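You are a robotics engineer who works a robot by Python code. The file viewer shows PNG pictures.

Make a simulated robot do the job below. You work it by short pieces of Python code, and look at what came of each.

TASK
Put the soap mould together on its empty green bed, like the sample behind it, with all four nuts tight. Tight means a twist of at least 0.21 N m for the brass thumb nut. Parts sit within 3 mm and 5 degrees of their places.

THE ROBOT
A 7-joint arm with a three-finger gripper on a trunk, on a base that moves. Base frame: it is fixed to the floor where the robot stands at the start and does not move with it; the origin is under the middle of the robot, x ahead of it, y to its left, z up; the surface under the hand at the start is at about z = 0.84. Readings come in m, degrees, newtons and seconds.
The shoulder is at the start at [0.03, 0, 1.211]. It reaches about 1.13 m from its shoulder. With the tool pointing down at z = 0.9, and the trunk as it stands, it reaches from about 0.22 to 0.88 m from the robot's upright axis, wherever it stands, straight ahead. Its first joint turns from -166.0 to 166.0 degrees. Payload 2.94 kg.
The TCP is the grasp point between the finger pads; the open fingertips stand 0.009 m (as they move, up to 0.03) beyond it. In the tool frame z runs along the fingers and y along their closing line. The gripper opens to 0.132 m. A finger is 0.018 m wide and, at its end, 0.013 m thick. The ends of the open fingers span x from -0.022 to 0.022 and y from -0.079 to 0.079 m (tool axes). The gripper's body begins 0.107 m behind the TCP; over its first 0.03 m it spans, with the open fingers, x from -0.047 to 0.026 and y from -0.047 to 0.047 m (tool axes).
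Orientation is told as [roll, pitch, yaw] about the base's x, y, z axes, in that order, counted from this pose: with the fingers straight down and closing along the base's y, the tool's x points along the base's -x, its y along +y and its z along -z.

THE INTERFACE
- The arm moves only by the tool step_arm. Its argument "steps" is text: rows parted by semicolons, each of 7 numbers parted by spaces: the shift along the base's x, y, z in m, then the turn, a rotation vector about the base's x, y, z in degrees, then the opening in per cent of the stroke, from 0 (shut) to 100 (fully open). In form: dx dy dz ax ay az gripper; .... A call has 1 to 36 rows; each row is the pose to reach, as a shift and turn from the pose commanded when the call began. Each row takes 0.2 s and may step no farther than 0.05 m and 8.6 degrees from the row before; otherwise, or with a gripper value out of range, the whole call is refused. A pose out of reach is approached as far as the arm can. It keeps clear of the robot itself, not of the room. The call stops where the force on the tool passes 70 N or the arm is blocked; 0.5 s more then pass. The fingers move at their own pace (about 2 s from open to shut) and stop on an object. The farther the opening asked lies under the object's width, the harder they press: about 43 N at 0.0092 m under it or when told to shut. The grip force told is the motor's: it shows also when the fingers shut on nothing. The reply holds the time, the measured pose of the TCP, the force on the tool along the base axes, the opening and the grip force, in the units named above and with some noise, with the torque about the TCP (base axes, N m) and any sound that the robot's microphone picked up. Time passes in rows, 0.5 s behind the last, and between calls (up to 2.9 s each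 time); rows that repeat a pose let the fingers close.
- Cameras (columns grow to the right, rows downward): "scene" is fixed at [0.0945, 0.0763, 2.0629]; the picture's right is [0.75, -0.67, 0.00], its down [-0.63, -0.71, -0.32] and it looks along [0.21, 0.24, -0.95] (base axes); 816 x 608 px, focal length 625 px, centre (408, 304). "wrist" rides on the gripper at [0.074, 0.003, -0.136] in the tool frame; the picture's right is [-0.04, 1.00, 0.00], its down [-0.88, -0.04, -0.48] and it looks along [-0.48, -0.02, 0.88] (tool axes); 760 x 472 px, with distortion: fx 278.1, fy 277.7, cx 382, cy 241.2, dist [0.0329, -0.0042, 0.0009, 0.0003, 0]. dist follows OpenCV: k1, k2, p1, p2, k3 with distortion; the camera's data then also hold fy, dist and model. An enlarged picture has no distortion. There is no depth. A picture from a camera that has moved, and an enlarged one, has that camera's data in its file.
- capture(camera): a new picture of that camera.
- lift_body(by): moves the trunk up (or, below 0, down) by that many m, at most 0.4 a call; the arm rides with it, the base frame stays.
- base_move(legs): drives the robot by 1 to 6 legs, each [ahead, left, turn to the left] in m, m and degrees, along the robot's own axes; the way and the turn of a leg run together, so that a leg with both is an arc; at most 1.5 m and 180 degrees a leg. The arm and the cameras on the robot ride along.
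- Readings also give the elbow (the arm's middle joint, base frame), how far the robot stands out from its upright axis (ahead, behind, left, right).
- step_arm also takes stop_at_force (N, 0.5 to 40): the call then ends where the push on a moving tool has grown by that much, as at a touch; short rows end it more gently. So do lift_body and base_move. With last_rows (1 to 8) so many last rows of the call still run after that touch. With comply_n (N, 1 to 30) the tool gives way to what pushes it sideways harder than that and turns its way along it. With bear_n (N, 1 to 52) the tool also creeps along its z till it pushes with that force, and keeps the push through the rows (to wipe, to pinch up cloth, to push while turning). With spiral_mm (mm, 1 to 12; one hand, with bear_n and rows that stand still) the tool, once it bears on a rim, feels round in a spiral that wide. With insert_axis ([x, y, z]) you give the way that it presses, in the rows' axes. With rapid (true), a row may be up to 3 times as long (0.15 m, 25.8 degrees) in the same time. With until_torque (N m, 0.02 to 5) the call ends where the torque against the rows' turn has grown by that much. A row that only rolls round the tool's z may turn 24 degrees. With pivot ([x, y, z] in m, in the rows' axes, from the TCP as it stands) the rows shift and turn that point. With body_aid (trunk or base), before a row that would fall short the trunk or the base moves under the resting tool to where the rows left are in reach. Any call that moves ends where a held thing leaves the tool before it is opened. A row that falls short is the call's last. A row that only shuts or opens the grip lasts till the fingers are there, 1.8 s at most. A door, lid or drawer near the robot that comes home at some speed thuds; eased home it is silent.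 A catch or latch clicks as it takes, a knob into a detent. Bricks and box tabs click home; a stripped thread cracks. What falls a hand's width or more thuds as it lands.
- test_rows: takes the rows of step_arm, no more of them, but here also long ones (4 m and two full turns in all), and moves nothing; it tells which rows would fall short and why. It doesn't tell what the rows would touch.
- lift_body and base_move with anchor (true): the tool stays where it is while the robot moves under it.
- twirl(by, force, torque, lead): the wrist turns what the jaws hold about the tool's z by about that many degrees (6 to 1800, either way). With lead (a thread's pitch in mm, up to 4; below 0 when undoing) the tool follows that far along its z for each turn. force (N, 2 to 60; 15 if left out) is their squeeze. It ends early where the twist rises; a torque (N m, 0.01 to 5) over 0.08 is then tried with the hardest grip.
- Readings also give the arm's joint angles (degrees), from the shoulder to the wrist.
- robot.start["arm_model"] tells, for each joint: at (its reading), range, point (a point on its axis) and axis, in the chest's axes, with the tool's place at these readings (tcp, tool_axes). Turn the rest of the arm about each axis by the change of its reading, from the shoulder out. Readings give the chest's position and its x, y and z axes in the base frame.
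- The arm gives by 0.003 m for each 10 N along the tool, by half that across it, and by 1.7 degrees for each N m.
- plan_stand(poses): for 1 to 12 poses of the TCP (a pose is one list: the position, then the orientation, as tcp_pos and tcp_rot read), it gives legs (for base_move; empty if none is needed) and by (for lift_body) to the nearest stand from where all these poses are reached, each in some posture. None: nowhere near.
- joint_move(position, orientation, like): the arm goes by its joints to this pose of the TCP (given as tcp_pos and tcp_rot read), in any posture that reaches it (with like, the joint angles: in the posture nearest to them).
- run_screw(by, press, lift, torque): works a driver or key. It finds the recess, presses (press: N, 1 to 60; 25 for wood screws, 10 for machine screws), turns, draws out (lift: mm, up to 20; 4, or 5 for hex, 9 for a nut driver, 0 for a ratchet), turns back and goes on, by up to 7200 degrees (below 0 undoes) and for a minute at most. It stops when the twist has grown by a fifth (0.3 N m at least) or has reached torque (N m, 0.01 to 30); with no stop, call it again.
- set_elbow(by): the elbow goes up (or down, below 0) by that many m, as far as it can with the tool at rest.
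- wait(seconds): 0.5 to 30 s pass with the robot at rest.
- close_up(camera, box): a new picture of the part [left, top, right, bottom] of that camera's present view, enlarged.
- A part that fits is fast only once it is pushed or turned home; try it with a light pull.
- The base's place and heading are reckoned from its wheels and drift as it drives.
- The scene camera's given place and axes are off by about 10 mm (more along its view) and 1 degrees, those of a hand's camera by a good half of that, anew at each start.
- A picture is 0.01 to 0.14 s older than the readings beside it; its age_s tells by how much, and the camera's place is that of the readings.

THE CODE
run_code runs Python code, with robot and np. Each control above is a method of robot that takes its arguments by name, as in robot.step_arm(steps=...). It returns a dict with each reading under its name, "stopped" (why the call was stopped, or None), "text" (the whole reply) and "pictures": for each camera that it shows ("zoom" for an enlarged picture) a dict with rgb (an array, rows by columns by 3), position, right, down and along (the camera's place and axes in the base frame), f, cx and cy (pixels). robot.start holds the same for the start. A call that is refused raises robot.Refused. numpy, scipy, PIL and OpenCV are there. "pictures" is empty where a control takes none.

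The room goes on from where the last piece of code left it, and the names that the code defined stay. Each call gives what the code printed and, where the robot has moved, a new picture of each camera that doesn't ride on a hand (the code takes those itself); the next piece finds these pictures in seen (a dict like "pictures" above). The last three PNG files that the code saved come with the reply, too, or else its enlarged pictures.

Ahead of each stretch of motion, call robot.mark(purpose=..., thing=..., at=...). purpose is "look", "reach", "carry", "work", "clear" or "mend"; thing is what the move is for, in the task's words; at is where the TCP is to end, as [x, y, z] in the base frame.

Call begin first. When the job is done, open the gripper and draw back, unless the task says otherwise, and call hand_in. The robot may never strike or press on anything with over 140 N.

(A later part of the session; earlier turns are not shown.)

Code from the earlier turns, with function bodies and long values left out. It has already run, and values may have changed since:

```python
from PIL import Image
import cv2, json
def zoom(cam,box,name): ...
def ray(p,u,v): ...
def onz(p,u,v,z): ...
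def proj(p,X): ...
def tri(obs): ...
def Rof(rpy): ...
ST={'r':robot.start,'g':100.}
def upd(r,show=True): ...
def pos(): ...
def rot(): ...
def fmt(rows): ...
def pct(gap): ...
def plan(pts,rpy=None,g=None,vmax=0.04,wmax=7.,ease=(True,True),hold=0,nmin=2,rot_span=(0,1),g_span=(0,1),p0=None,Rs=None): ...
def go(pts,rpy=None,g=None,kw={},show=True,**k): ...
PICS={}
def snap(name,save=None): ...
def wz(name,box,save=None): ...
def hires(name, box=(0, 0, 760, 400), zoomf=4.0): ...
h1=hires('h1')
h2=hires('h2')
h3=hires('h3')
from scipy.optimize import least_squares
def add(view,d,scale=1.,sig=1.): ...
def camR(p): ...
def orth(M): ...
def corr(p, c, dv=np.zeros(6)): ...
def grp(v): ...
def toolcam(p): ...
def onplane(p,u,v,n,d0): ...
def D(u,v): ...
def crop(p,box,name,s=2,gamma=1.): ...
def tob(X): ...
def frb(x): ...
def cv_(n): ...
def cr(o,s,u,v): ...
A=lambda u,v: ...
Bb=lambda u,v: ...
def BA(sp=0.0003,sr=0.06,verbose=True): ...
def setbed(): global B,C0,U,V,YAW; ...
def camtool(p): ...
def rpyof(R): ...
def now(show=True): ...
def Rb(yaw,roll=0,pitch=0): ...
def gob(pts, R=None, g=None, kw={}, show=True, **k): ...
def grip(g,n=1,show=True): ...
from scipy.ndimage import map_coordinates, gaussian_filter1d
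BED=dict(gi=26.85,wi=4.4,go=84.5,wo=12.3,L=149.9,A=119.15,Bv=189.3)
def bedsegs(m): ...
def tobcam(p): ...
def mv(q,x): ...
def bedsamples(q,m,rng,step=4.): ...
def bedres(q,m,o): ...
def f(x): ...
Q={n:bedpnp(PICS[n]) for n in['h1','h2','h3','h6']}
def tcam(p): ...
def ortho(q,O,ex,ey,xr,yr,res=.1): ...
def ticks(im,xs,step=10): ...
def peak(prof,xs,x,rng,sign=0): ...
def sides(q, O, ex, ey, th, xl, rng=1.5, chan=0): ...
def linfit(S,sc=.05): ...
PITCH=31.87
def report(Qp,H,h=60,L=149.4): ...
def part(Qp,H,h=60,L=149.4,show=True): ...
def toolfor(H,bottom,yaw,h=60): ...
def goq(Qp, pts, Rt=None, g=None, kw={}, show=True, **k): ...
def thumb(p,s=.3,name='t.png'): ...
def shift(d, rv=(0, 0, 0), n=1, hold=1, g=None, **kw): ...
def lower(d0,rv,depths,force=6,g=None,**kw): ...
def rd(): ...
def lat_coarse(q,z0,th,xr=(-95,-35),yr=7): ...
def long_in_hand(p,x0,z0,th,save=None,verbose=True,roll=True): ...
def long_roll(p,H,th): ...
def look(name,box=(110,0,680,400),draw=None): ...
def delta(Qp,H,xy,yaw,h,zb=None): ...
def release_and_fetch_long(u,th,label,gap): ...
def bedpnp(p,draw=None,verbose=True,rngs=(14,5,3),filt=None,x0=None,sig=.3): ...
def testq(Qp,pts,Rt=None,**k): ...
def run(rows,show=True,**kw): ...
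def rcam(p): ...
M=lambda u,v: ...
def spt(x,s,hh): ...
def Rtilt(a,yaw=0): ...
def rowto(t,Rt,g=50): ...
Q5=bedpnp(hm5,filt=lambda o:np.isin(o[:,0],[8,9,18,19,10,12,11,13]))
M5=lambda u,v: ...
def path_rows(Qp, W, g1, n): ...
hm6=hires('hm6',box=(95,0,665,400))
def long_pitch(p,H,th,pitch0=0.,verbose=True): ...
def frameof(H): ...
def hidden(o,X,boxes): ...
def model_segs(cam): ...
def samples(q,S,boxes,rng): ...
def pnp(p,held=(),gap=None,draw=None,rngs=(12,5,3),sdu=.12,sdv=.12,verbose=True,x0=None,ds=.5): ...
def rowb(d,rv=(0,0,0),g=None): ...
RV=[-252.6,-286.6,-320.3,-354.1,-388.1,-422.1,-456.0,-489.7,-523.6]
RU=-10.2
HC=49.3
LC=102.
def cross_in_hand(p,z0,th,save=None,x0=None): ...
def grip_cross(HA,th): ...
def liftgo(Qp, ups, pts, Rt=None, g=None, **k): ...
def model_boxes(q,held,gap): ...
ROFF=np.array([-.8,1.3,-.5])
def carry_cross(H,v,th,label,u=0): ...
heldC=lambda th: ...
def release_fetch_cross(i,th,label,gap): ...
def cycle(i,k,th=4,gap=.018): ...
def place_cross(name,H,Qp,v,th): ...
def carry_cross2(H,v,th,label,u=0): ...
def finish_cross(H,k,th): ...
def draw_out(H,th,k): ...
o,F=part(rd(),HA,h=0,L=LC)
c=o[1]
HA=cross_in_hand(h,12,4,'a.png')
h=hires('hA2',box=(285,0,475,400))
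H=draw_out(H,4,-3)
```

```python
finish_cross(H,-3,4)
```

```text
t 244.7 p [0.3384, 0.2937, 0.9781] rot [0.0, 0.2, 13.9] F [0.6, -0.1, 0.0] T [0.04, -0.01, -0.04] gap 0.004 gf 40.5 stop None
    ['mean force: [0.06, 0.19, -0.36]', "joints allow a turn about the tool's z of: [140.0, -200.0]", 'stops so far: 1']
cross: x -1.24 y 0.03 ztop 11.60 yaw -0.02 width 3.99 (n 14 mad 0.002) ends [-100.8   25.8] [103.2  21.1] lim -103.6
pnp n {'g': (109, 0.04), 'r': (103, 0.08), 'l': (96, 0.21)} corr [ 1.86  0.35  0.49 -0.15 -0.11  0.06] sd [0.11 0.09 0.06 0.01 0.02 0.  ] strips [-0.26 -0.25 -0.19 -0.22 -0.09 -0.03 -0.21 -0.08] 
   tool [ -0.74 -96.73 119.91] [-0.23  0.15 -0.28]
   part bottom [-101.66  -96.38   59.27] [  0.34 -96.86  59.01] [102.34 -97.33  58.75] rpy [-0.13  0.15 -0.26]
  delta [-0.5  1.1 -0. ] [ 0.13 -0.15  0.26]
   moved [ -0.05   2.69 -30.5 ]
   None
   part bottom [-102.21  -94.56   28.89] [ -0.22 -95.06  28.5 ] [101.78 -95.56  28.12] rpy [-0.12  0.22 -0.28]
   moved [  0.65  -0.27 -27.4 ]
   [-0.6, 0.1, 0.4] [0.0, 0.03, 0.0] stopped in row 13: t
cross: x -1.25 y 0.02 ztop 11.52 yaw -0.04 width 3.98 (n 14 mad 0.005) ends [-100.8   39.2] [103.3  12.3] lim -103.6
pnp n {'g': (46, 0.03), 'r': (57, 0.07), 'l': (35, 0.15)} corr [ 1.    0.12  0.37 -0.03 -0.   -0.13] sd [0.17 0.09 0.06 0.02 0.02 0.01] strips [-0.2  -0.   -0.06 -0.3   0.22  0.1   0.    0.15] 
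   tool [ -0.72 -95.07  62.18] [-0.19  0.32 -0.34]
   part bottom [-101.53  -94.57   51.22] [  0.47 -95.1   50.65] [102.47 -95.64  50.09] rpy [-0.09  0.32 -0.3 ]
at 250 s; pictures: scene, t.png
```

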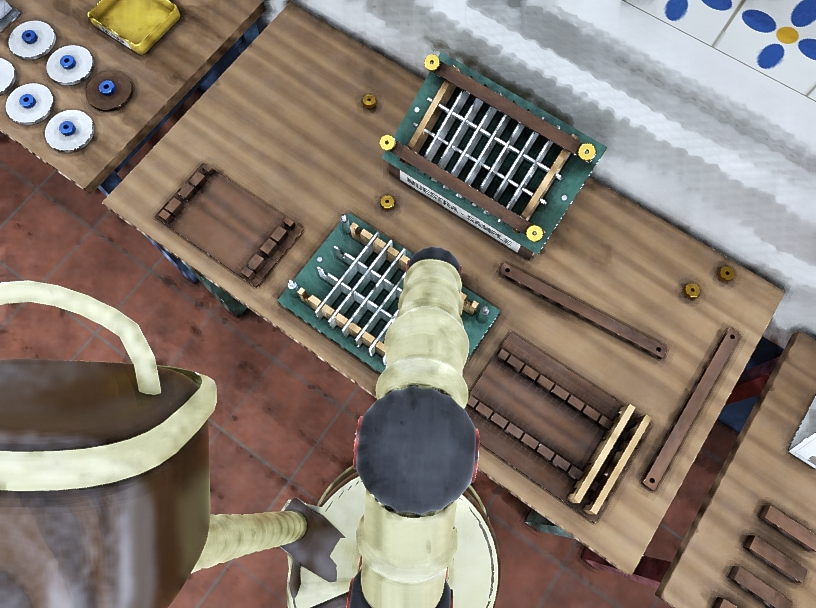

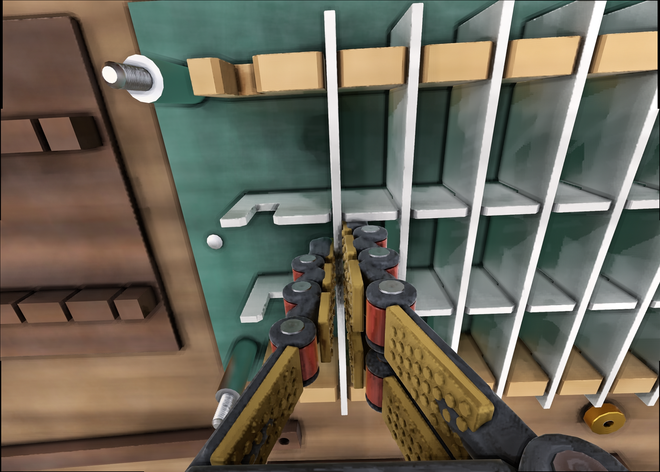

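```python
def grip_cross(HA,th):
    o,F=part(rd(),HA,h=0,L=LC,show=False); c=o[1]
    assert abs(HA['c'][0])<5 and abs(HA['c'][1])<4 and abs(c[2]-34)<3
    d=c[:2]-rd()['t'][:2]-[.6,0]; xy=rd()['t'][:2]+d*.8
    goq(rd(),[[*xy,c[2]+38],[*xy,c[2]+12.5]],None,vmax=.013,hold=1)
    h=hires('hA',box=(285,0,475,400)); HA=cross_in_hand(h,13,th,'a.png')
    assert abs(HA['c'][1])<1.8
    run([[0,0,0,0,0,0,0]]*2)
    assert abs(ST['r']['finger_gap']*1e3-th)<1
    h=hires('hA2',box=(285,0,475,400)); return cross_in_hand(h,HA['c'][2],th,'a.png')
RV[7]-=1.2; RV[8]-=1.2
H=release_fetch_cross(7,12,'wood cross strip in the right rack',.0205)
H=draw_out(H,12,4)
```

```text
t 254.9 p [0.4276, -0.0898, 0.9408] rot [0.0, -0.1, 13.8] F [-0.2, -0.8, -0.3] T [-0.01, 0.01, -0.01] gap 0.0201 gf 0.0 stop None
    ['mean force: [0.09, -0.26, -0.24]', "joints allow a turn about the tool's z of: [200.0, -140.0]", 'stops so far: 1']
cross: x 1.83 y -0.35 ztop 48.74 yaw -0.31 width 11.93 (n 14 mad 0.010) ends [-103.7   17.7] [99.4  9.2] lim -111.6
t 256.0 p [0.4232, -0.092, 0.905] rot [0.0, 0.0, 13.8] F [0.0, 0.1, -0.4] T [0.02, -0.02, 0.04] gap 0.0201 gf 0.1 stop None
    ["joints allow a turn about the tool's z of: [200.0, -140.0]", 'stops so far: 1']
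cross: x -1.79 y -0.19 ztop 12.84 yaw -0.33 width 11.90 (n 14 mad 0.011) ends [-100.2   21.5] [104.    6.4] lim -104.1
t 257.4 p [0.4235, -0.0916, 0.9046] rot [-0.1, -0.1, 14.2] F [0.0, -0.2, 0.2] T [-0.03, 0.02, 0.01] gap 0.012 gf 43.1 stop None
    ['mean force: [-0.02, -0.35, -0.06]', "joints allow a turn about the tool's z of: [200.0, -140.0]", 'stops so far: 1']
cross: x -1.30 y 0.16 ztop 12.16 yaw 0.01 width 11.90 (n 14 mad 0.008) ends [-100.8   22.6] [104.1   6.7] lim -104.0
t 259.1 p [0.4245, -0.0895, 0.9305] rot [-0.1, -0.1, 14.2] F [0.0, 0.0, -1.1] T [-0.01, -0.01, 0.0] gap 0.012 gf 43.1 stop None
    ["joints allow a turn about the tool's z of: [200.0, -140.0]", 'stops so far: 1']
cross: x -1.30 y 0.16 ztop 12.18 yaw 0.02 width 11.90 (n 14 mad 0.008) ends [-100.7   16.5] [103.3   9.4] lim -103.8
at 259 s; pictures: scene, a.png
```

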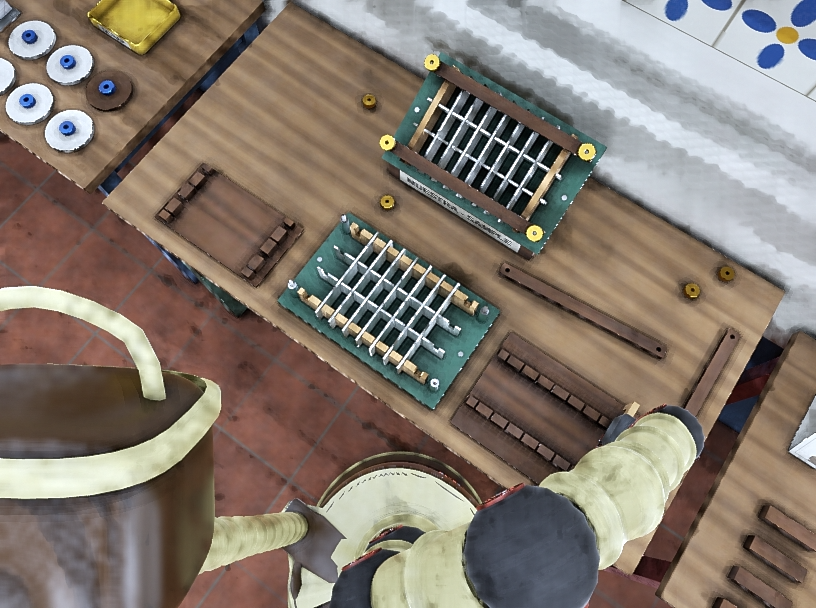

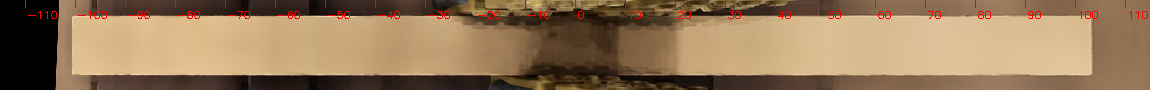

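```python
finish_cross(H,4,12)
```

```text
t 265.8 p [0.2833, 0.516, 0.9765] rot [-0.5, 0.0, 13.8] F [0.7, -0.7, -0.4] T [-0.01, -0.01, 0.0] gap 0.012 gf 42.6 stop None
    ['mean force: [0.05, -0.29, -0.95]', "joints allow a turn about the tool's z of: [120.0, -220.0]", 'stops so far: 1']
cross: x -1.35 y 0.13 ztop 12.18 yaw -0.01 width 11.91 (n 14 mad 0.008) ends [-100.6   13.7] [103.3  17.7] lim -103.8
pnp n {'g': (107, 0.06), 'r': (106, 0.08), 'l': (100, 0.11)} corr [ 1.49 -0.88 -0.69  0.02 -0.04 -0.  ] sd [0.14 0.08 0.08 0.01 0.03 0.  ] strips [-0.05 -0.59 -0.11 -0.33  0.03  0.36 -0.12  0.09] 
   tool [ -0.17 130.33 118.6 ] [-0.64 -0.03 -0.36]
   part bottom [-100.78  130.9    57.06] [  1.21 130.28  57.12] [103.21 129.65  57.17] rpy [-0.04 -0.03 -0.35]
  delta [-1.18  0.67  0.  ] [0.04 0.03 0.35]
   moved [ -1.75  -3.27 -24.8 ]
   None
   part bottom [-104.99  128.77   31.52] [ -2.99 129.13  31.3 ] [ 99.01 129.49  31.08] rpy [-0.22  0.12  0.2 ]
   moved [  1.07   3.44 -30.9 ]
   [-1.3, 0.7, 0.1] [0.04, -0.04, 0.02] stopped in row 13: t
cross: x -1.32 y 0.07 ztop 12.27 yaw 0.01 width 11.90 (n 14 mad 0.005) ends [-100.7   33.1] [103.2  17.1] lim -103.8
pnp n {'g': (31, 0.02), 'r': (71, 0.08), 'l': (70, 0.36)} corr [ 0.83 -0.84  0.3  -0.15 -0.11  0.01] sd [0.13 0.08 0.06 0.02 0.03 0.01] strips [-0.28 -0.25 -0.21 -0.29  0.17 -0.17 -0.16 -0.17] 
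   tool [ -1.02 131.52  62.26] [-0.63 -0.18  0.  ]
   part bottom [-101.66  131.46   49.69] [  0.34 131.46  50.  ] [102.34 131.46  50.32] rpy [-0.03 -0.18 -0.  ]
at 271 s; pictures: scene, t.png
```

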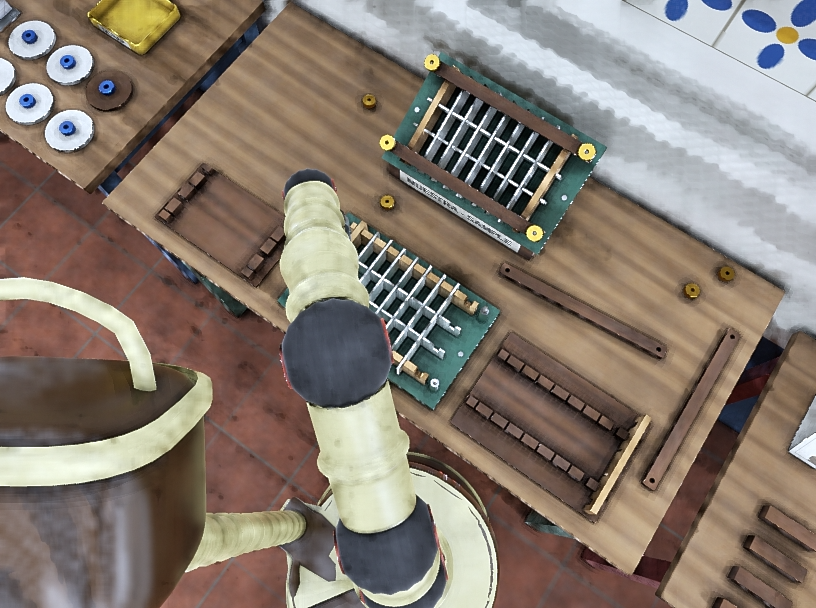

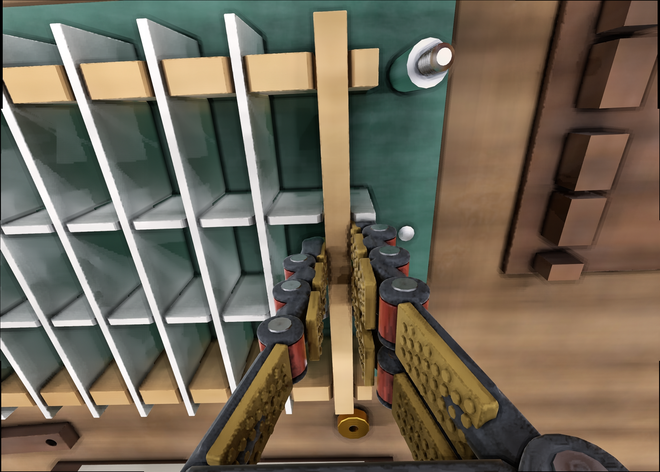

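```python
H=release_fetch_cross(8,12,'wood cross strip in the right rack',.024)
hbar2=hires('hbar2',box=(0,60,380,400))
H=draw_out(H,12,-4)
finish_cross(H,-4,12)
```

```text
t 277.3 p [0.4339, -0.1224, 0.94] rot [-0.1, 0.0, 14.3] F [-0.6, 0.3, -0.3] T [-0.02, 0.0, 0.04] gap 0.0239 gf 0.0 stop None
    ['mean force: [0.05, -0.06, -0.19]', "joints allow a turn about the tool's z of: [200.0, -140.0]", 'stops so far: 1']
cross: x 0.31 y -1.33 ztop 47.40 yaw 0.07 width 11.90 (n 14 mad 0.011) ends [-102.3   19.7] [101.4   8.7] lim -111.4
t 278.5 p [0.4346, -0.1224, 0.9063] rot [-0.1, 0.0, 14.3] F [-0.6, -0.5, 0.0] T [-0.01, 0.02, 0.03] gap 0.0239 gf 0.1 stop None
    ["joints allow a turn about the tool's z of: [200.0, -140.0]", 'stops so far: 1']
cross: x 0.68 y -1.88 ztop 13.86 yaw 0.08 width 11.89 (n 14 mad 0.010) ends [-102.5   19.9] [100.3   6.5] lim -104.1
Traceback (most recent call last):
  File "code87", line 2, in <module>
    H=release_fetch_cross(8,12,'wood cross strip in the right rack',.024)
  File "code74", line 10, in release_fetch_cross
    return grip_cross(HA,th)
  File "code85", line 8, in grip_cross
    assert abs(HA['c'][1])<1.8
           ^^^^^^^^^^^^^^^^^^^
AssertionError
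at 279 s; pictures: scene, a.png
```

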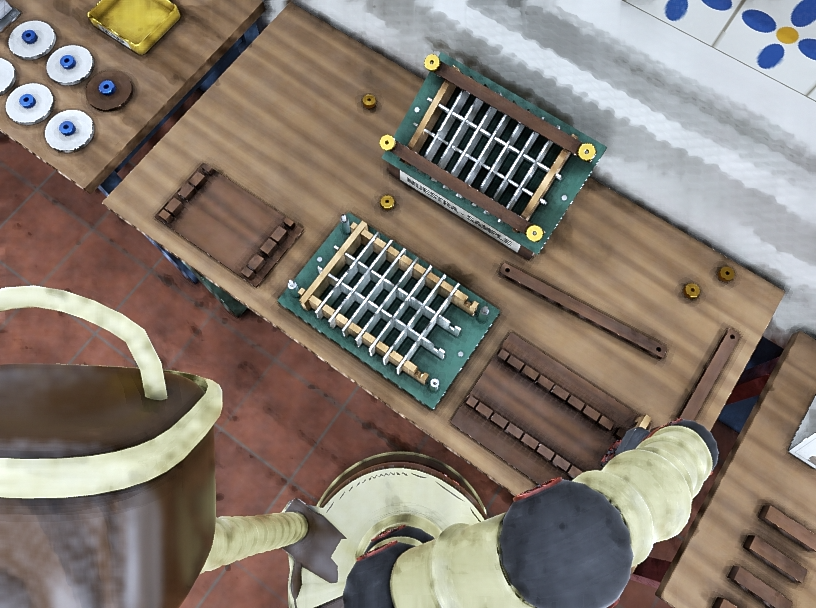

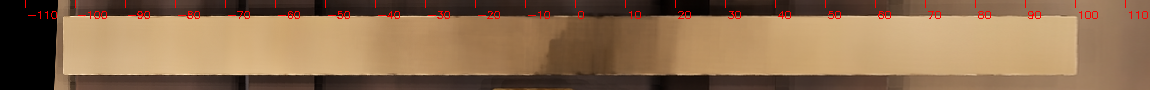

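```python
hbar2=hires('hbar2',box=(0,60,380,400))
run([rowb([-.5,-1.3,-1],g=pct(.018))]+[rowb([-.5,-1.3,-1],g=0)]*3)
h=hires('hA2',box=(285,0,475,400)); H=cross_in_hand(h,13,12,'a.png'); assert ST['r']['grasp_force']>35
H=draw_out(H,12,-4)
finish_cross(H,-4,12)
```

```text
t 280.0 p [0.4344, -0.1243, 0.9047] rot [0.0, 0.1, 14.3] F [-0.2, -0.4, 0.0] T [-0.01, 0.01, -0.04] gap 0.0121 gf 43.2 stop None
    ['mean force: [0.09, 0.27, -0.27]', "joints allow a turn about the tool's z of: [200.0, -140.0]", 'stops so far: 1']
cross: x 0.16 y -0.15 ztop 11.89 yaw 0.09 width 11.89 (n 14 mad 0.005) ends [-102.4   19.6] [103.1   6. ] lim -104.0
t 281.7 p [0.433, -0.1246, 0.9297] rot [0.0, 0.0, 14.3] F [0.6, -0.4, -0.8] T [0.03, 0.01, -0.01] gap 0.0121 gf 43.1 stop None
    ["joints allow a turn about the tool's z of: [200.0, -140.0]", 'stops so far: 1']
cross: x 0.18 y -0.08 ztop 11.96 yaw 0.04 width 11.89 (n 14 mad 0.013) ends [-102.2   13.7] [101.7  10.3] lim -103.8
t 286.8 p [0.3488, 0.264, 0.9774] rot [-0.8, 0.2, 14.0] F [0.3, -1.1, -2.0] T [0.02, -0.02, 0.01] gap 0.0121 gf 42.6 stop None
    ['mean force: [-0.07, 0.09, -0.5]', "joints allow a turn about the tool's z of: [140.0, -190.0]", 'stops so far: 1']
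cross: x 0.12 y -0.06 ztop 11.96 yaw 0.01 width 11.90 (n 14 mad 0.004) ends [-102.1   11.4] [101.9  19.4] lim -103.8
pnp n {'g': (67, 0.05), 'r': (91, 0.08), 'l': (76, 0.14)} corr [ 1.86  0.79 -0.29 -0.05 -0.11  0.03] sd [0.2  0.12 0.1  0.02 0.04 0.01] strips [ 0.13 -0.39  0.1  -0.43  0.16 -0.33  0.06 -0.32] 
   tool [   0.77 -129.18  119.72] [-0.92  0.13  0.07]
   part bottom [-101.48 -129.81   58.68] [   0.52 -129.71   58.46] [ 102.52 -129.61   58.24] rpy [-0.32  0.13  0.06]
  delta [-0.65 -1.63  0.  ] [ 0.32 -0.13 -0.06]
   moved [ -1.92  -3.95 -28.3 ]
   None
   part bottom [-102.51 -132.08   30.08] [  -0.51 -132.06   30.33] [ 101.49 -132.05   30.59] rpy [ 0.05 -0.14  0.01]
   moved [  1.68   2.16 -28.4 ]
   [-0.3, -0.5, -0.2] [-0.04, 0.03, 0.05] stopped in row 13: t
cross: x 0.13 y -0.03 ztop 11.94 yaw -0.01 width 11.86 (n 14 mad 0.007) ends [-102.1   30.7] [101.9  12.9] lim -103.8
pnp n {'g': (32, 0.05), 'r': (38, 0.09), 'l': (48, 0.21)} corr [ 0.82 -0.73 -0.26 -0.07 -0.19  0.07] sd [0.2  0.12 0.08 0.03 0.04 0.01] strips [-0.11 -0.09 -0.1  -0.06  0.21 -0.02 -0.04  0.02] 
   tool [   0.69 -130.62   62.08] [-0.57 -0.    0.01]
   part bottom [-101.44 -130.81   50.14] [   0.56 -130.77   50.14] [ 102.56 -130.73   50.15] rpy [ 0.03 -0.    0.02]
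at 292 s; pictures: scene, a.png, t.png
```

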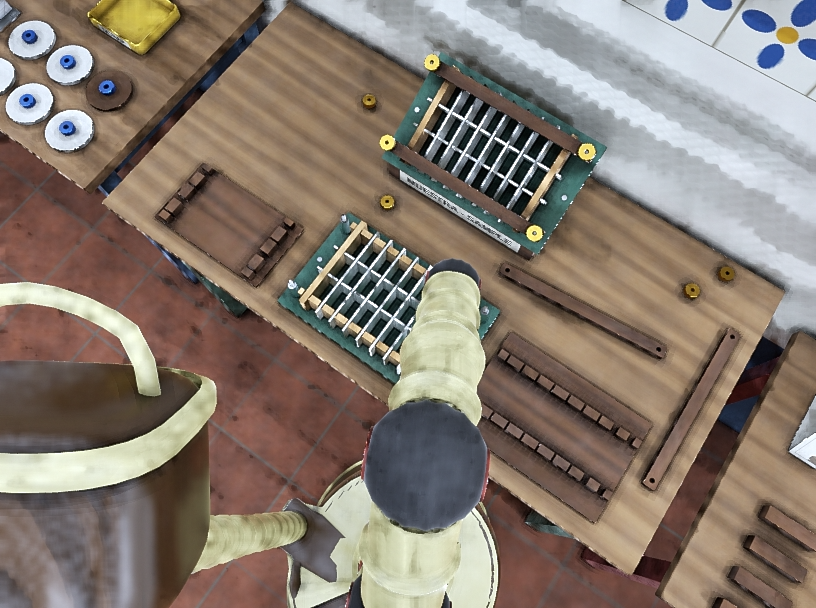

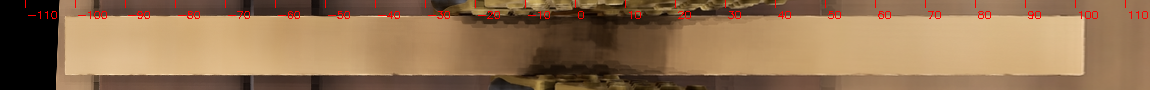

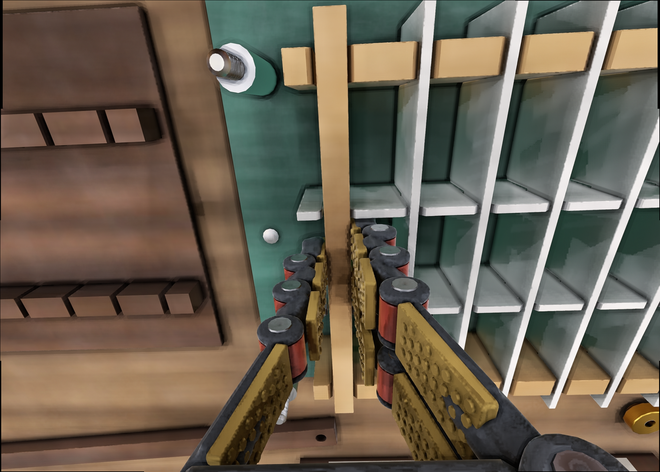

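```python
Q['h2']=bedpnp(h2,verbose=False);Q['h1']=bedpnp(h1,verbose=False);Q['h3']=bedpnp(h3,verbose=False)
qb=rcam(hbar2); qb['position']=qb['position']-ROFF
print('b1L',tri([(Q['h2'],*D(880,684)),(Q5,*M5(459,750))]))
print('nut2',tri([(Q['h2'],*D(1360,1134)),(Q['h3'],*D(791,437)),(Q['h1'],*D(2172,926))]))
print('SNR',tri([(Q['h2'],*D(532,911)),(Q['h1'],*D(1621,1143))]),'SD',tri([(Q['h2'],*D(370,1026)),(Q['h1'],*D(1511,1270))]))
b1L=onz(Q['h2'],*D(880,684),-8); b1R=onz(Q['h1'],*D(875,829),-8); b2n=onz(Q['h1'],*D(527,223),-8); b2f=onz(Q['h1'],*D(673,981),-8)
print(b1L,b1R,np.linalg.norm(b1L-b1R),b2n,b2f,np.linalg.norm(b2n-b2f))
ims=[]
for q,O in[(Q['h2'],b1L),(Q['h1'],b2n),(Q['h3'],[84.64,167.3,50]),(Q['h3'],[189.4,138.6,-6]),(Q['h2'],[235.5,-168,134])]:
    im,xs,ys=ortho(q,O,[1,0,0],[0,-1,0],(-22,22),(-22,22),.125); im=(255*(im/255.)**.7).astype(np.uint8); im=ticks(im,xs,5); im[176,::4]=(255,0,0); im[::4,176]=(255,0,0); ims.append(im)
Image.fromarray(np.hstack(ims)).save('a.png')
ims=[]
q6=rcam(hm6); q6['position']=q6['position']-ROFF
im,xs,ys=ortho(q6,[-84.64,-167.3,0],[0,0,1],[1,0,0],(40,80),(-14,14),.07); ims.append(ticks(im,xs,2))
im,xs,ys=ortho(q6,[-84.64,-167.3,0],[1,0,0],[0,0,-1],(-20,20),(-74,-46),.07); ims.append(ticks(im,xs,2))
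Image.fromarray(np.hstack(ims)).save('b.png')
```

```text
b1L (array([ 203.8739, -154.1543,   -8.1333]), [array([-0.3, -1.2]), array([1.1, 0.6])])
nut2 (array([189.0021, 138.4711,  -5.8367]), [array([-0.1,  0.5]), array([-0.9, -0. ]), array([-0.2, -0.9])])
SNR (array([ 235.7901, -167.3401,  134.2474]), [array([-0.6,  0.7]), array([-0.1, -0.6])]) SD (array([ 347.7433, -173.2578,  104.491 ]), [array([-1.5,  1.8]), array([-0.3, -1.4])])
[ 204.0075 -153.8224   -8.    ] [ 233.112  -487.6387   -8.    ] 335.0826586220003 [   4.9957 -594.7439   -8.    ] [ 340.0593 -595.3481   -8.    ] 335.0641773417667
at 292 s; pictures: a.png, b.png
```

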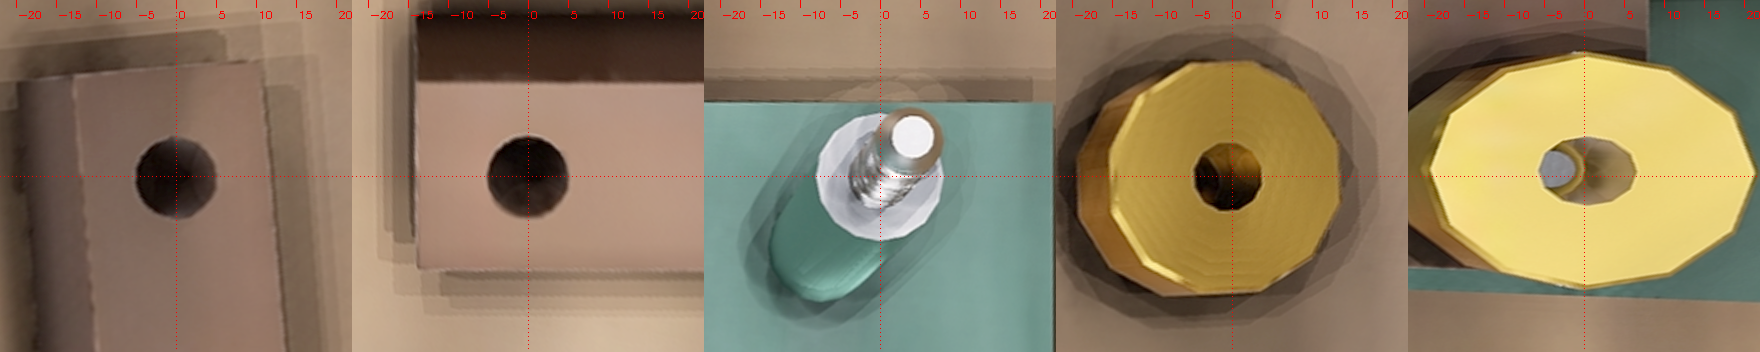

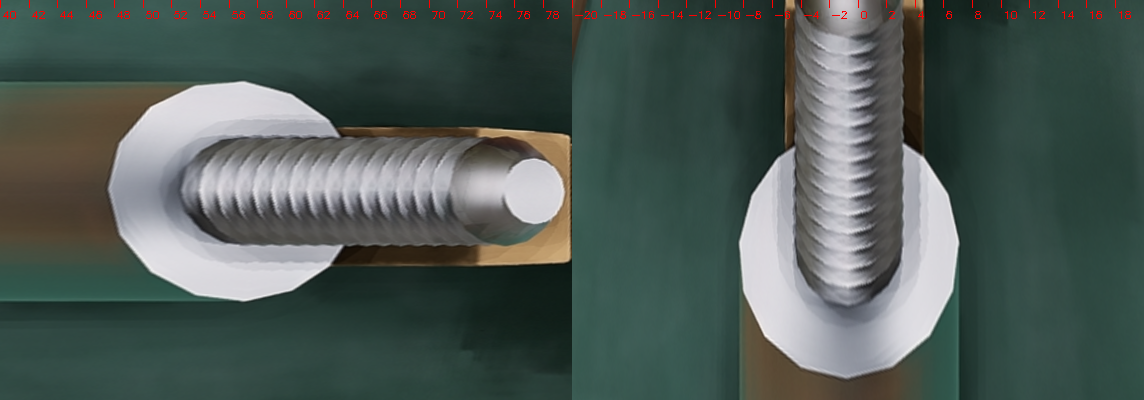

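```python
BW=23.6; HS=167.5
e1=(b1L-b1R)/np.linalg.norm(b1L-b1R); yaw1=np.degrees(np.arctan2(e1[1],e1[0])); g1=(b1L+b1R)/2+e1*18; print(g1,yaw1)
robot.mark(purpose='clear',thing='wood cross strip in the mould',at=list(pos()+[0,0,.04]))
run([[0,0,0,0,0,0,pct(.021)]],show=False)
p=rd()['t']; robot.mark(purpose='reach',thing='first clamp bar on the table',at=list(frb([g1[0]/1e3,g1[1]/1e3,.015])))
t=g1+ROFF
liftgo(rd(),[8,22,36],[[p[0]+8,p[1]-15,120],[120,-250,118],[t[0]-6,t[1]+2,80],[t[0],t[1],52]],Rof([0,0,yaw1]),g=pct(.040),g_span=(.15,.6),rot_span=(.05,.85),vmax=.04,hold=2)
h=hires('hA',box=(285,0,475,400)); q=tcam(h); z0=rd()['t'][2]+8+.5
im,xs,ys=ortho(q,[0,0,z0],[-1,0,0],[0,-1,0],(-115,185),(-22,22),.18); Image.fromarray(ticks((255*(im/255.)**.7).astype(np.uint8),xs)).save('a.png'); print(z0)
```

```text
[ 216.9963 -302.7986   -8.    ] 94.98285102572271
t 297.6 p [0.5986, 0.1455, 0.9109] rot [0.0, 0.2, 109.0] F [0.0, 0.5, 0.7] T [-0.02, 0.0, 0.01] gap 0.0401 gf 0.0 stop None
    ['mean force: [0.04, -0.34, 0.05]', "joints allow a turn about the tool's z of: [260.0, -70.0]", 'stops so far: 1']
60.493208082112716
at 298 s; pictures: scene, a.png
```

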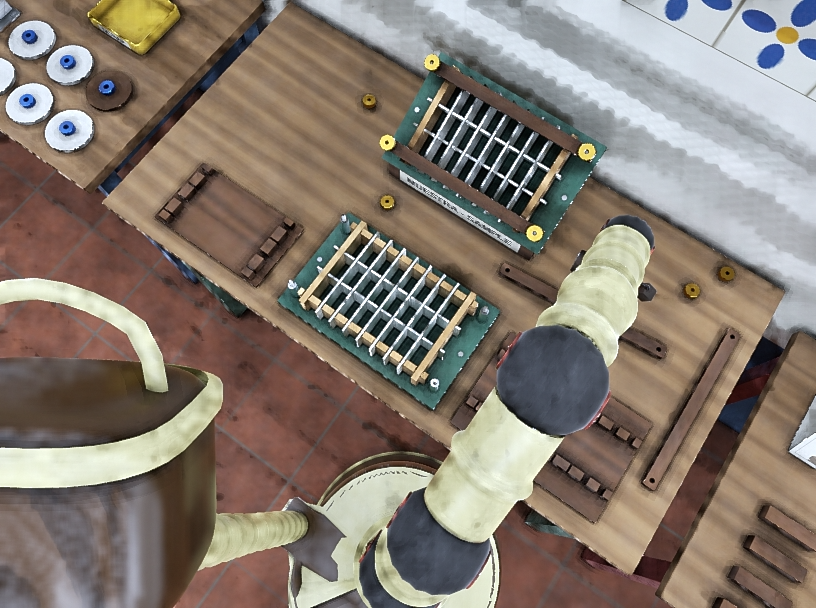

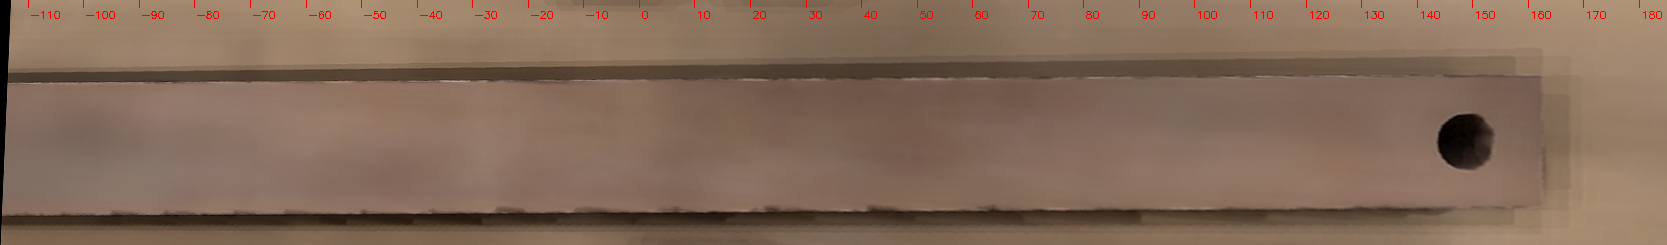

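```python
def circle_fit(im,xs,ys,c0,r0,sign=1,rng=1.5,chan=None,amask=None):
    L=im.astype(float).mean(2) if chan is None else im.astype(float)@np.array(chan); res=xs[1]-xs[0]; c=np.array([*c0,r0],float)
    for it,rg in enumerate((rng,rng*.5,rng*.35)):
        pts=[]; rs=np.arange(c[2]-rg-.5,c[2]+rg+.5,res/2)
        for a in np.radians(np.arange(0,360,7.5)):
            if amask and not amask(np.degrees(a)): continue
            pr=map_coordinates(L,[(c[1]+rs*np.sin(a)-ys[0])/res,(c[0]+rs*np.cos(a)-xs[0])/res],order=1)
            k=peak(gaussian_filter1d(pr,2),rs,c[2],rg,sign)
            if k and k[1]>.25: pts.append((c[0]+k[0]*np.cos(a),c[1]+k[0]*np.sin(a)))
        pts=np.array(pts)
        s=least_squares(lambda c:np.hypot(*(pts-c[:2]).T)-c[2],c,loss='cauchy',f_scale=.1); c=s.x
    return c,np.median(np.abs(s.fun)),len(pts)
def bar_in_hand(p,z0,save=None,xh=149.5,fixz=False,xl=None):
    q=tcam(p); cz=q['position'][2]
    for it in range(2):
        im,xs,ys=ortho(q,[0,0,z0],[-1,0,0],[0,-1,0],(-102,165),(-22,22),.08)
        I=gaussian_filter1d(im.astype(float),12,axis=1); G=np.linalg.norm(gaussian_filter1d(I,1.5,axis=0,order=1),axis=2)
        n=int(round(BW/.08)); pr=np.median(G[:,(xs<-35)|(xs>70)],axis=1); pr=gaussian_filter1d(pr,3); k=np.argmax(np.minimum(pr[:-n],pr[n:])); yc=ys[k]+BW/2
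        S=[]
        for x in (xl or list(range(-98,-34,6))+list(range(70,140,6))):
            g=G[:,np.argmin(np.abs(xs-x))]; e=[]
            for s in(-1,1):
                idx=np.where(np.abs(ys-yc-s*BW/2)<1.1)[0]; k=idx[np.argmax(g[idx])]
                e.append(ys[k]+.08*.5*(g[k-1]-g[k+1])/(g[k-1]-2*g[k]+g[k+1]-1e-9))
            S.append((x,(e[0]+e[1])/2,e[1]-e[0]))
        S=np.array(S); y0,sl,mad=linfit(S); w0,ws,wm=linfit(S[:,[0,2]])
        if fixz or it==1: break
        z0=cz+(z0-cz)*BW/(w0+ws*60)
    L=cv2.GaussianBlur(im.astype(np.float32).mean(2),(0,0),20); m=(np.abs(xs-xh)<9)[None,:]&(np.abs(ys-yc)<4)[:,None]
    iy,ix=np.unravel_index(np.argmin(np.where(m,L,999)),L.shape)
    c,cm,cn=circle_fit(im,xs,ys,(xs[ix]+.5,ys[iy]),5.,rng=2.)
    print('bar: y %.2f yaw %.2f (mad %.2f) width %.2f slope %.2f/100 (mad %.2f) ztop %.2f | hole x %.2f y %.2f (line %.2f) r %.2f mad %.2f n %d'%(-y0,np.degrees(sl),mad,w0+ws*60,ws*100,wm,z0,c[0],-c[1],-(y0+sl*c[0]),c[2],cm,cn))
    if save:
        o=(255*(im/255.)**.7).astype(np.uint8); cv2.circle(o,(int((c[0]-xs[0])/.08),int((c[1]-ys[0])/.08)),int(c[2]/.08),(255,0,0),1)
        o=cv2.resize(o,None,fx=.4,fy=.4,interpolation=cv2.INTER_AREA); Image.fromarray(o).save(save)
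    sc=c[0]-HS
    return dict(c=np.array([-sc,-(y0+sl*sc),z0]),d=np.array([-1,-sl,0.]),roll=0.)
HA=bar_in_hand(PICS['hA'],60.5,'a.png',fixz=True); o,F=part(rd(),HA,h=0,L=HS)
```

```text
bar: y -4.18 yaw -0.31 (mad 0.03) width 23.89 slope -0.02/100 (mad 0.06) ztop 60.50 | hole x 148.77 y -3.43 (line -3.38) r 5.10 mad 0.05 n 48
   part bottom [ 234.93 -488.28   -7.86] [ 219.67 -321.48   -8.44] [ 204.41 -154.67   -9.03] rpy [ 0.    0.2  95.23]
at 298 s; pictures: a.png
```

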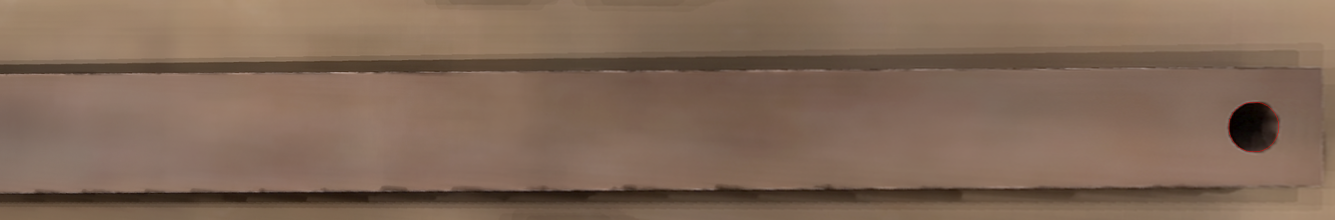

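```python
BW=23.9
def grip_bar(HA):
    o,F=part(rd(),HA,h=0,L=HS,show=False); c=o[1]-F[:,0]*19
    goq(rd(),[[c[0],c[1],c[2]+45],[c[0],c[1],c[2]+23.5]],Rof([0,0,rpyof(F)[2]]),vmax=.009,hold=1,kw=dict(stop_at_force=5))
    h=hires('hA',box=(285,0,475,400)); HA=bar_in_hand(h,23.5,'a.png')
    assert abs(HA['c'][1])<3 and 21<HA['c'][2]<26.5
    dz=-(HA['c'][2]-23.2) if HA['c'][2]>24.5 else (.8 if HA['c'][2]<22.2 else 0)
    run([rowb([0,0,dz],g=0)]*3)
    assert abs(ST['r']['finger_gap']*1e3-BW)<2
    h=hires('hA2',box=(285,0,475,400)); H=bar_in_hand(h,HA['c'][2],'a.png')
    return H
def test_lift(H):
    run([rowb([0,0,z]) for z in(2,5,9,13,16)],stop_at_force=10)
    h=hires('hA2',box=(285,0,475,400)); H2=bar_in_hand(h,H['c'][2],'a.png'); assert abs(H2['c'][2]-H['c'][2])<1.2
    return H2
H=grip_bar(HA)
robot.mark(purpose='carry',thing='first clamp bar onto the far studs',at=list(frb([.0846,.019,.085])))
H=test_lift(H)
```

```text
t 299.7 p [0.6038, 0.148, 0.8727] rot [0.6, -0.2, 109.4] F [1.1, 0.2, -0.9] T [0.01, 0.03, 0.01] gap 0.0401 gf 0.0 stop None
    ["joints allow a turn about the tool's z of: [260.0, -70.0]", 'stops so far: 1']
bar: y 1.88 yaw 0.20 (mad 0.01) width 23.90 slope -0.06/100 (mad 0.02) ztop 23.30 | hole x 147.78 y 1.30 (line 1.37) r 5.07 mad 0.04 n 48
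t 301.5 p [0.6039, 0.1482, 0.8732] rot [0.6, -0.2, 109.4] F [-0.9, -0.1, -0.1] T [-0.08, -0.03, -0.01] gap 0.0241 gf 42.7 stop None
    ['mean force: [-0.45, -0.06, 0.21]', "joints allow a turn about the tool's z of: [260.0, -70.0]", 'stops so far: 1']
bar: y 0.06 yaw 0.05 (mad 0.02) width 23.90 slope -0.03/100 (mad 0.02) ztop 23.60 | hole x 147.63 y -0.10 (line -0.07) r 5.09 mad 0.07 n 48
t 303.2 p [0.6045, 0.1486, 0.889] rot [0.7, -0.2, 109.4] F [0.0, -0.8, -1.1] T [0.02, -0.02, -0.02] gap 0.0241 gf 42.7 stop None
    ["joints allow a turn about the tool's z of: [260.0, -70.0]", 'stops so far: 1']
bar: y 0.05 yaw 0.06 (mad 0.01) width 23.91 slope -0.04/100 (mad 0.04) ztop 23.79 | hole x 147.79 y -0.12 (line -0.09) r 5.05 mad 0.04 n 48
at 303 s; pictures: scene, a.png
```

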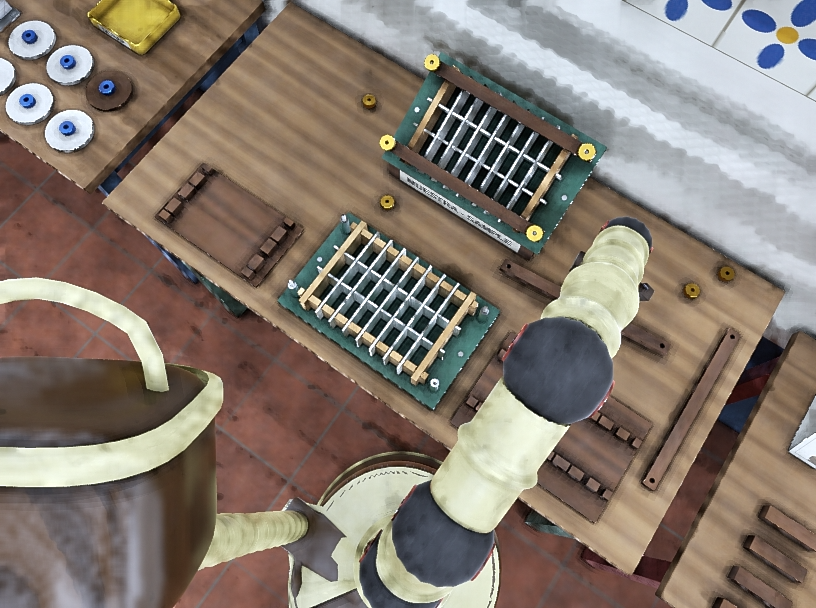

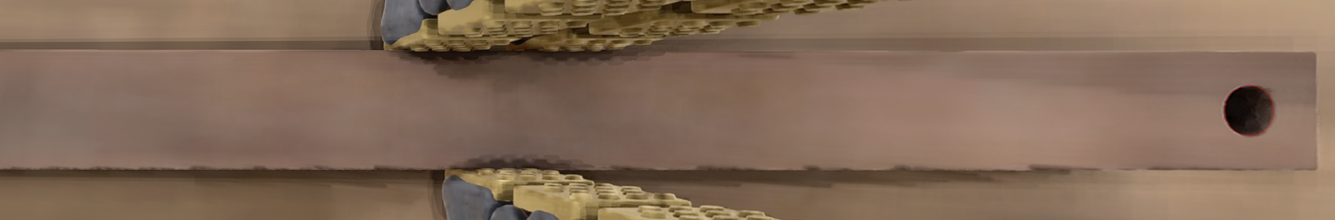

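```python
H=dict(c=np.array([19.45,.07,23.5]),d=np.array([-1,-.001,.0027]),roll=0.)
t,Rt=toolfor(H,[BED['go'],0,76],90,12); t=t+ROFF; p=rd()['t']; print(t)
goq(rd(),[p+[-20,0,25],[165,-292,112],[120,-150,126],[t[0]+2,t[1]-18,124],t],Rt,vmax=.03,hold=2)
heldB=[([19,0,29.5],[184,14,8])]
h=hires('hB',box=(130,0,760,400)); Hm=bar_in_hand(h,23.7,'a.png'); Qp=pnp(h,held=heldB,draw='b.png',sdu=.3,sdv=.4); part(Qp,H,12,HS); print(delta(Qp,H,[BED['go'],0],90,12))
```

```text
[ 83.8861  20.6865 111.0524]
t 307.0 p [0.3933, 0.428, 0.9694] rot [-0.5, -0.2, 104.1] F [0.2, 0.2, -0.5] T [0.01, 0.02, 0.01] gap 0.0241 gf 42.6 stop None
    ['mean force: [-0.49, 0.39, -1.31]', "joints allow a turn about the tool's z of: [220.0, -110.0]", 'stops so far: 1']
bar: y 0.04 yaw 0.05 (mad 0.01) width 23.90 slope -0.14/100 (mad 0.02) ztop 24.42 | hole x 148.73 y -0.07 (line -0.10) r 5.10 mad 0.03 n 48
pnp n {'g': (38, 0.05), 'r': (65, 0.04), 'l': (55, 0.15)} corr [-0.95  0.93  0.93 -0.03 -0.1  -0.01] sd [0.24 0.18 0.13 0.02 0.05 0.01] strips [-0.   -0.    0.09  0.16  0.19  0.23  0.09  0.26] 
   tool [ 82.77  19.76 111.26] [-0.47 -0.23 89.89]
   part bottom [  82.45 -167.08   75.46] [82.96  0.42 75.69] [ 83.46 167.92  75.91] rpy [-0.47 -0.08 89.83]
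(array([ 1.9146, -0.3767, -0.0251]), array([-0.076 ,  0.4712,  0.1721]), np.float64(75.68548990370593))
at 307 s; pictures: scene, a.png, b.png
```

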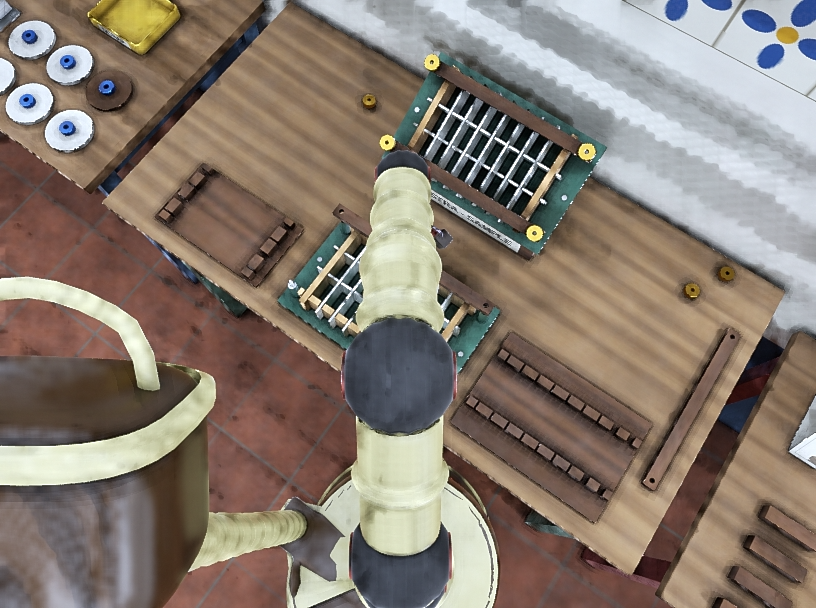

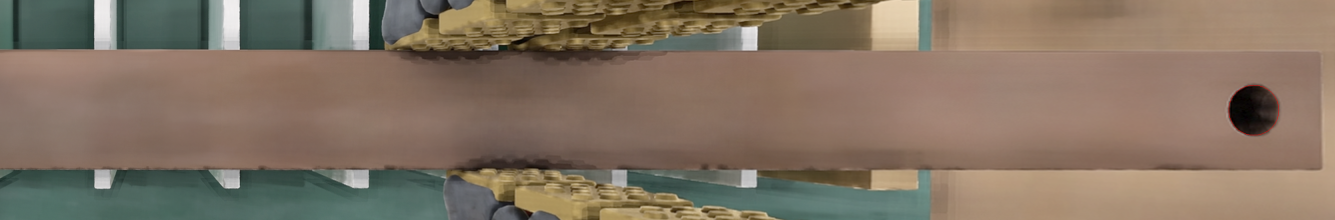

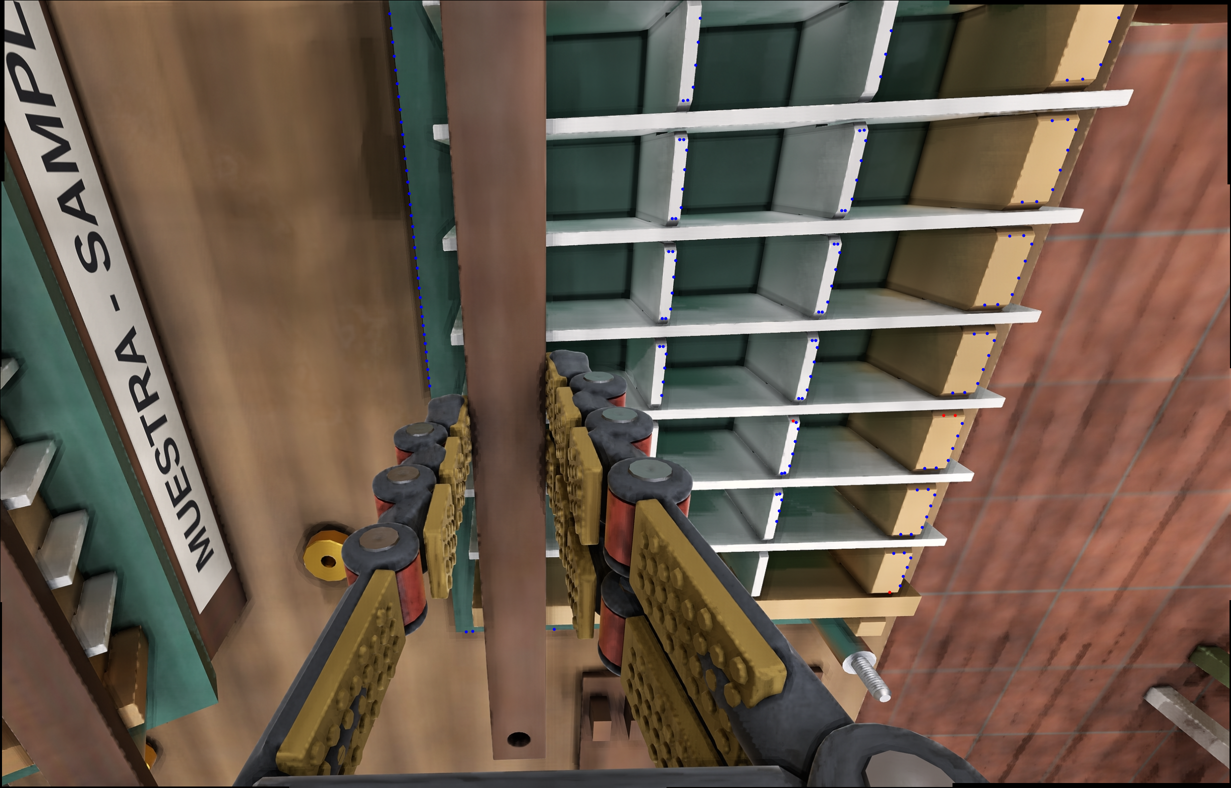

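```python
shift([1.3,-.2,-2.3],n=2,hold=1)
h=hires('hC',box=(250,0,760,400)); Qp=pnp(h,held=heldB,sdu=.3,sdv=.4); part(Qp,H,12,HS); print(delta(Qp,H,[BED['go'],0],90,12)); thumb(h,.15)
```

```text
t 307.7 p [0.3949, 0.4266, 0.9676] rot [-0.3, -0.2, 104.0] F [0.4, -0.7, -0.8] T [-0.01, 0.03, 0.03] gap 0.0241 gf 42.7 stop None
    ["joints allow a turn about the tool's z of: [220.0, -110.0]", 'stops so far: 1']
   moved [ 1.21 -1.75 -1.8 ] [ 0.   0.2 -0.1]
pnp n {'g': (39, 0.04), 'r': (65, 0.05), 'l': (58, 0.13)} corr [-1.12  0.54  0.16  0.13 -0.1  -0.05] sd [0.23 0.18 0.12 0.02 0.05 0.01] strips [-0.    0.    0.1   0.2   0.2   0.27  0.1   0.28] 
   tool [ 84.81  19.04 109.8 ] [-0.44 -0.25 89.88]
   part bottom [  84.45 -167.78   73.95] [84.98 -0.29 74.22] [ 85.51 167.21  74.49] rpy [-0.44 -0.09 89.82]
(array([-0.1278,  0.3417, -0.0305]), array([-0.0914,  0.4404,  0.1816]), np.float64(74.21659937722845))
at 308 s; pictures: scene, t.png
```

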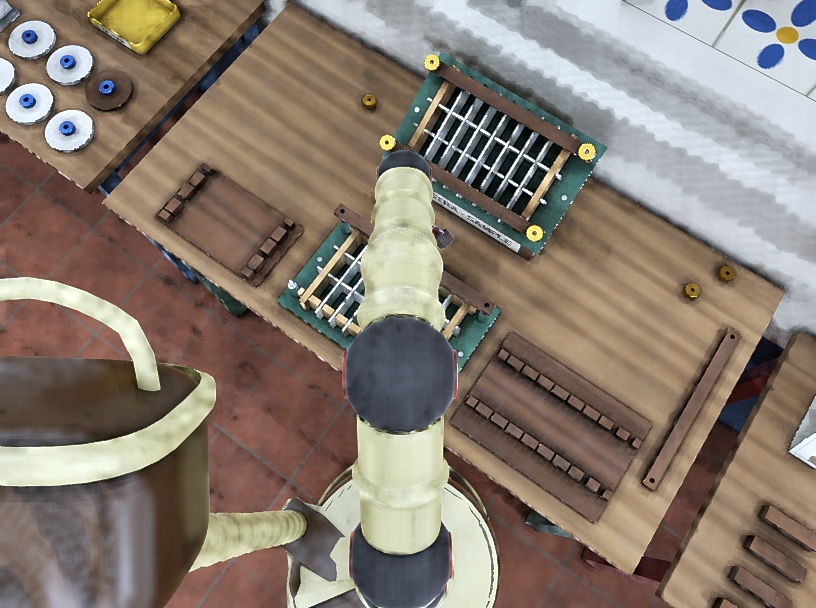

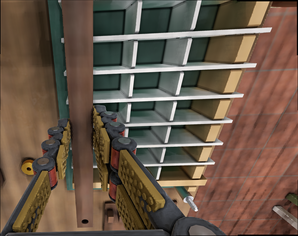

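```python
lower([-.3,.1],[0,0,0],[2,4.5,7,10,14,18,21,23,25,27,29],force=6)
h=hires('hD',box=(250,0,760,400)); Qp=pnp(h,held=heldB,sdu=.3,sdv=.4); Hm=bar_in_hand(h,23.7,'a.png'); part(Qp,H,12,HS); thumb(h,.3)
```

```text
t 310.4 p [0.3937, 0.4285, 0.9457] rot [-0.4, -0.2, 104.1] F [0.3, -1.0, -0.3] T [-0.03, 0.0, 0.01] gap 0.0241 gf 42.4 stop stopped in row 11: the force on the tool changed by as much as was asked; the commanded pose now lies on the row's line, as far along as the tool got
    ["joints allow a turn about the tool's z of: [220.0, -110.0]", 'stops so far: 1', "stopped in row 11: the force on the tool changed by as much as was asked; the commanded pose now lies on the row's line, as far along as the tool got"]
   moved [ -0.7    2.13 -21.9 ]
pnp n {'g': (34, 0.04), 'r': (60, 0.05), 'l': (55, 0.11)} corr [-0.71  0.43 -0.94  0.14 -0.05 -0.12] sd [0.2  0.18 0.11 0.02 0.04 0.01] strips [-0.    0.    0.06  0.08  0.19  0.16  0.06  0.2 ] 
   tool [84.29 19.8  87.61] [-0.46 -0.25 89.93]
bar: y 0.04 yaw 0.04 (mad 0.02) width 23.90 slope -0.04/100 (mad 0.04) ztop 23.80 | hole x 145.71 y -2.02 (line -0.06) r 4.77 mad 0.17 n 36
   part bottom [  84.1  -167.03   51.75] [84.48  0.47 52.02] [ 84.87 167.97  52.29] rpy [-0.46 -0.09 89.87]
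at 310 s; pictures: scene, a.png, t.png
```

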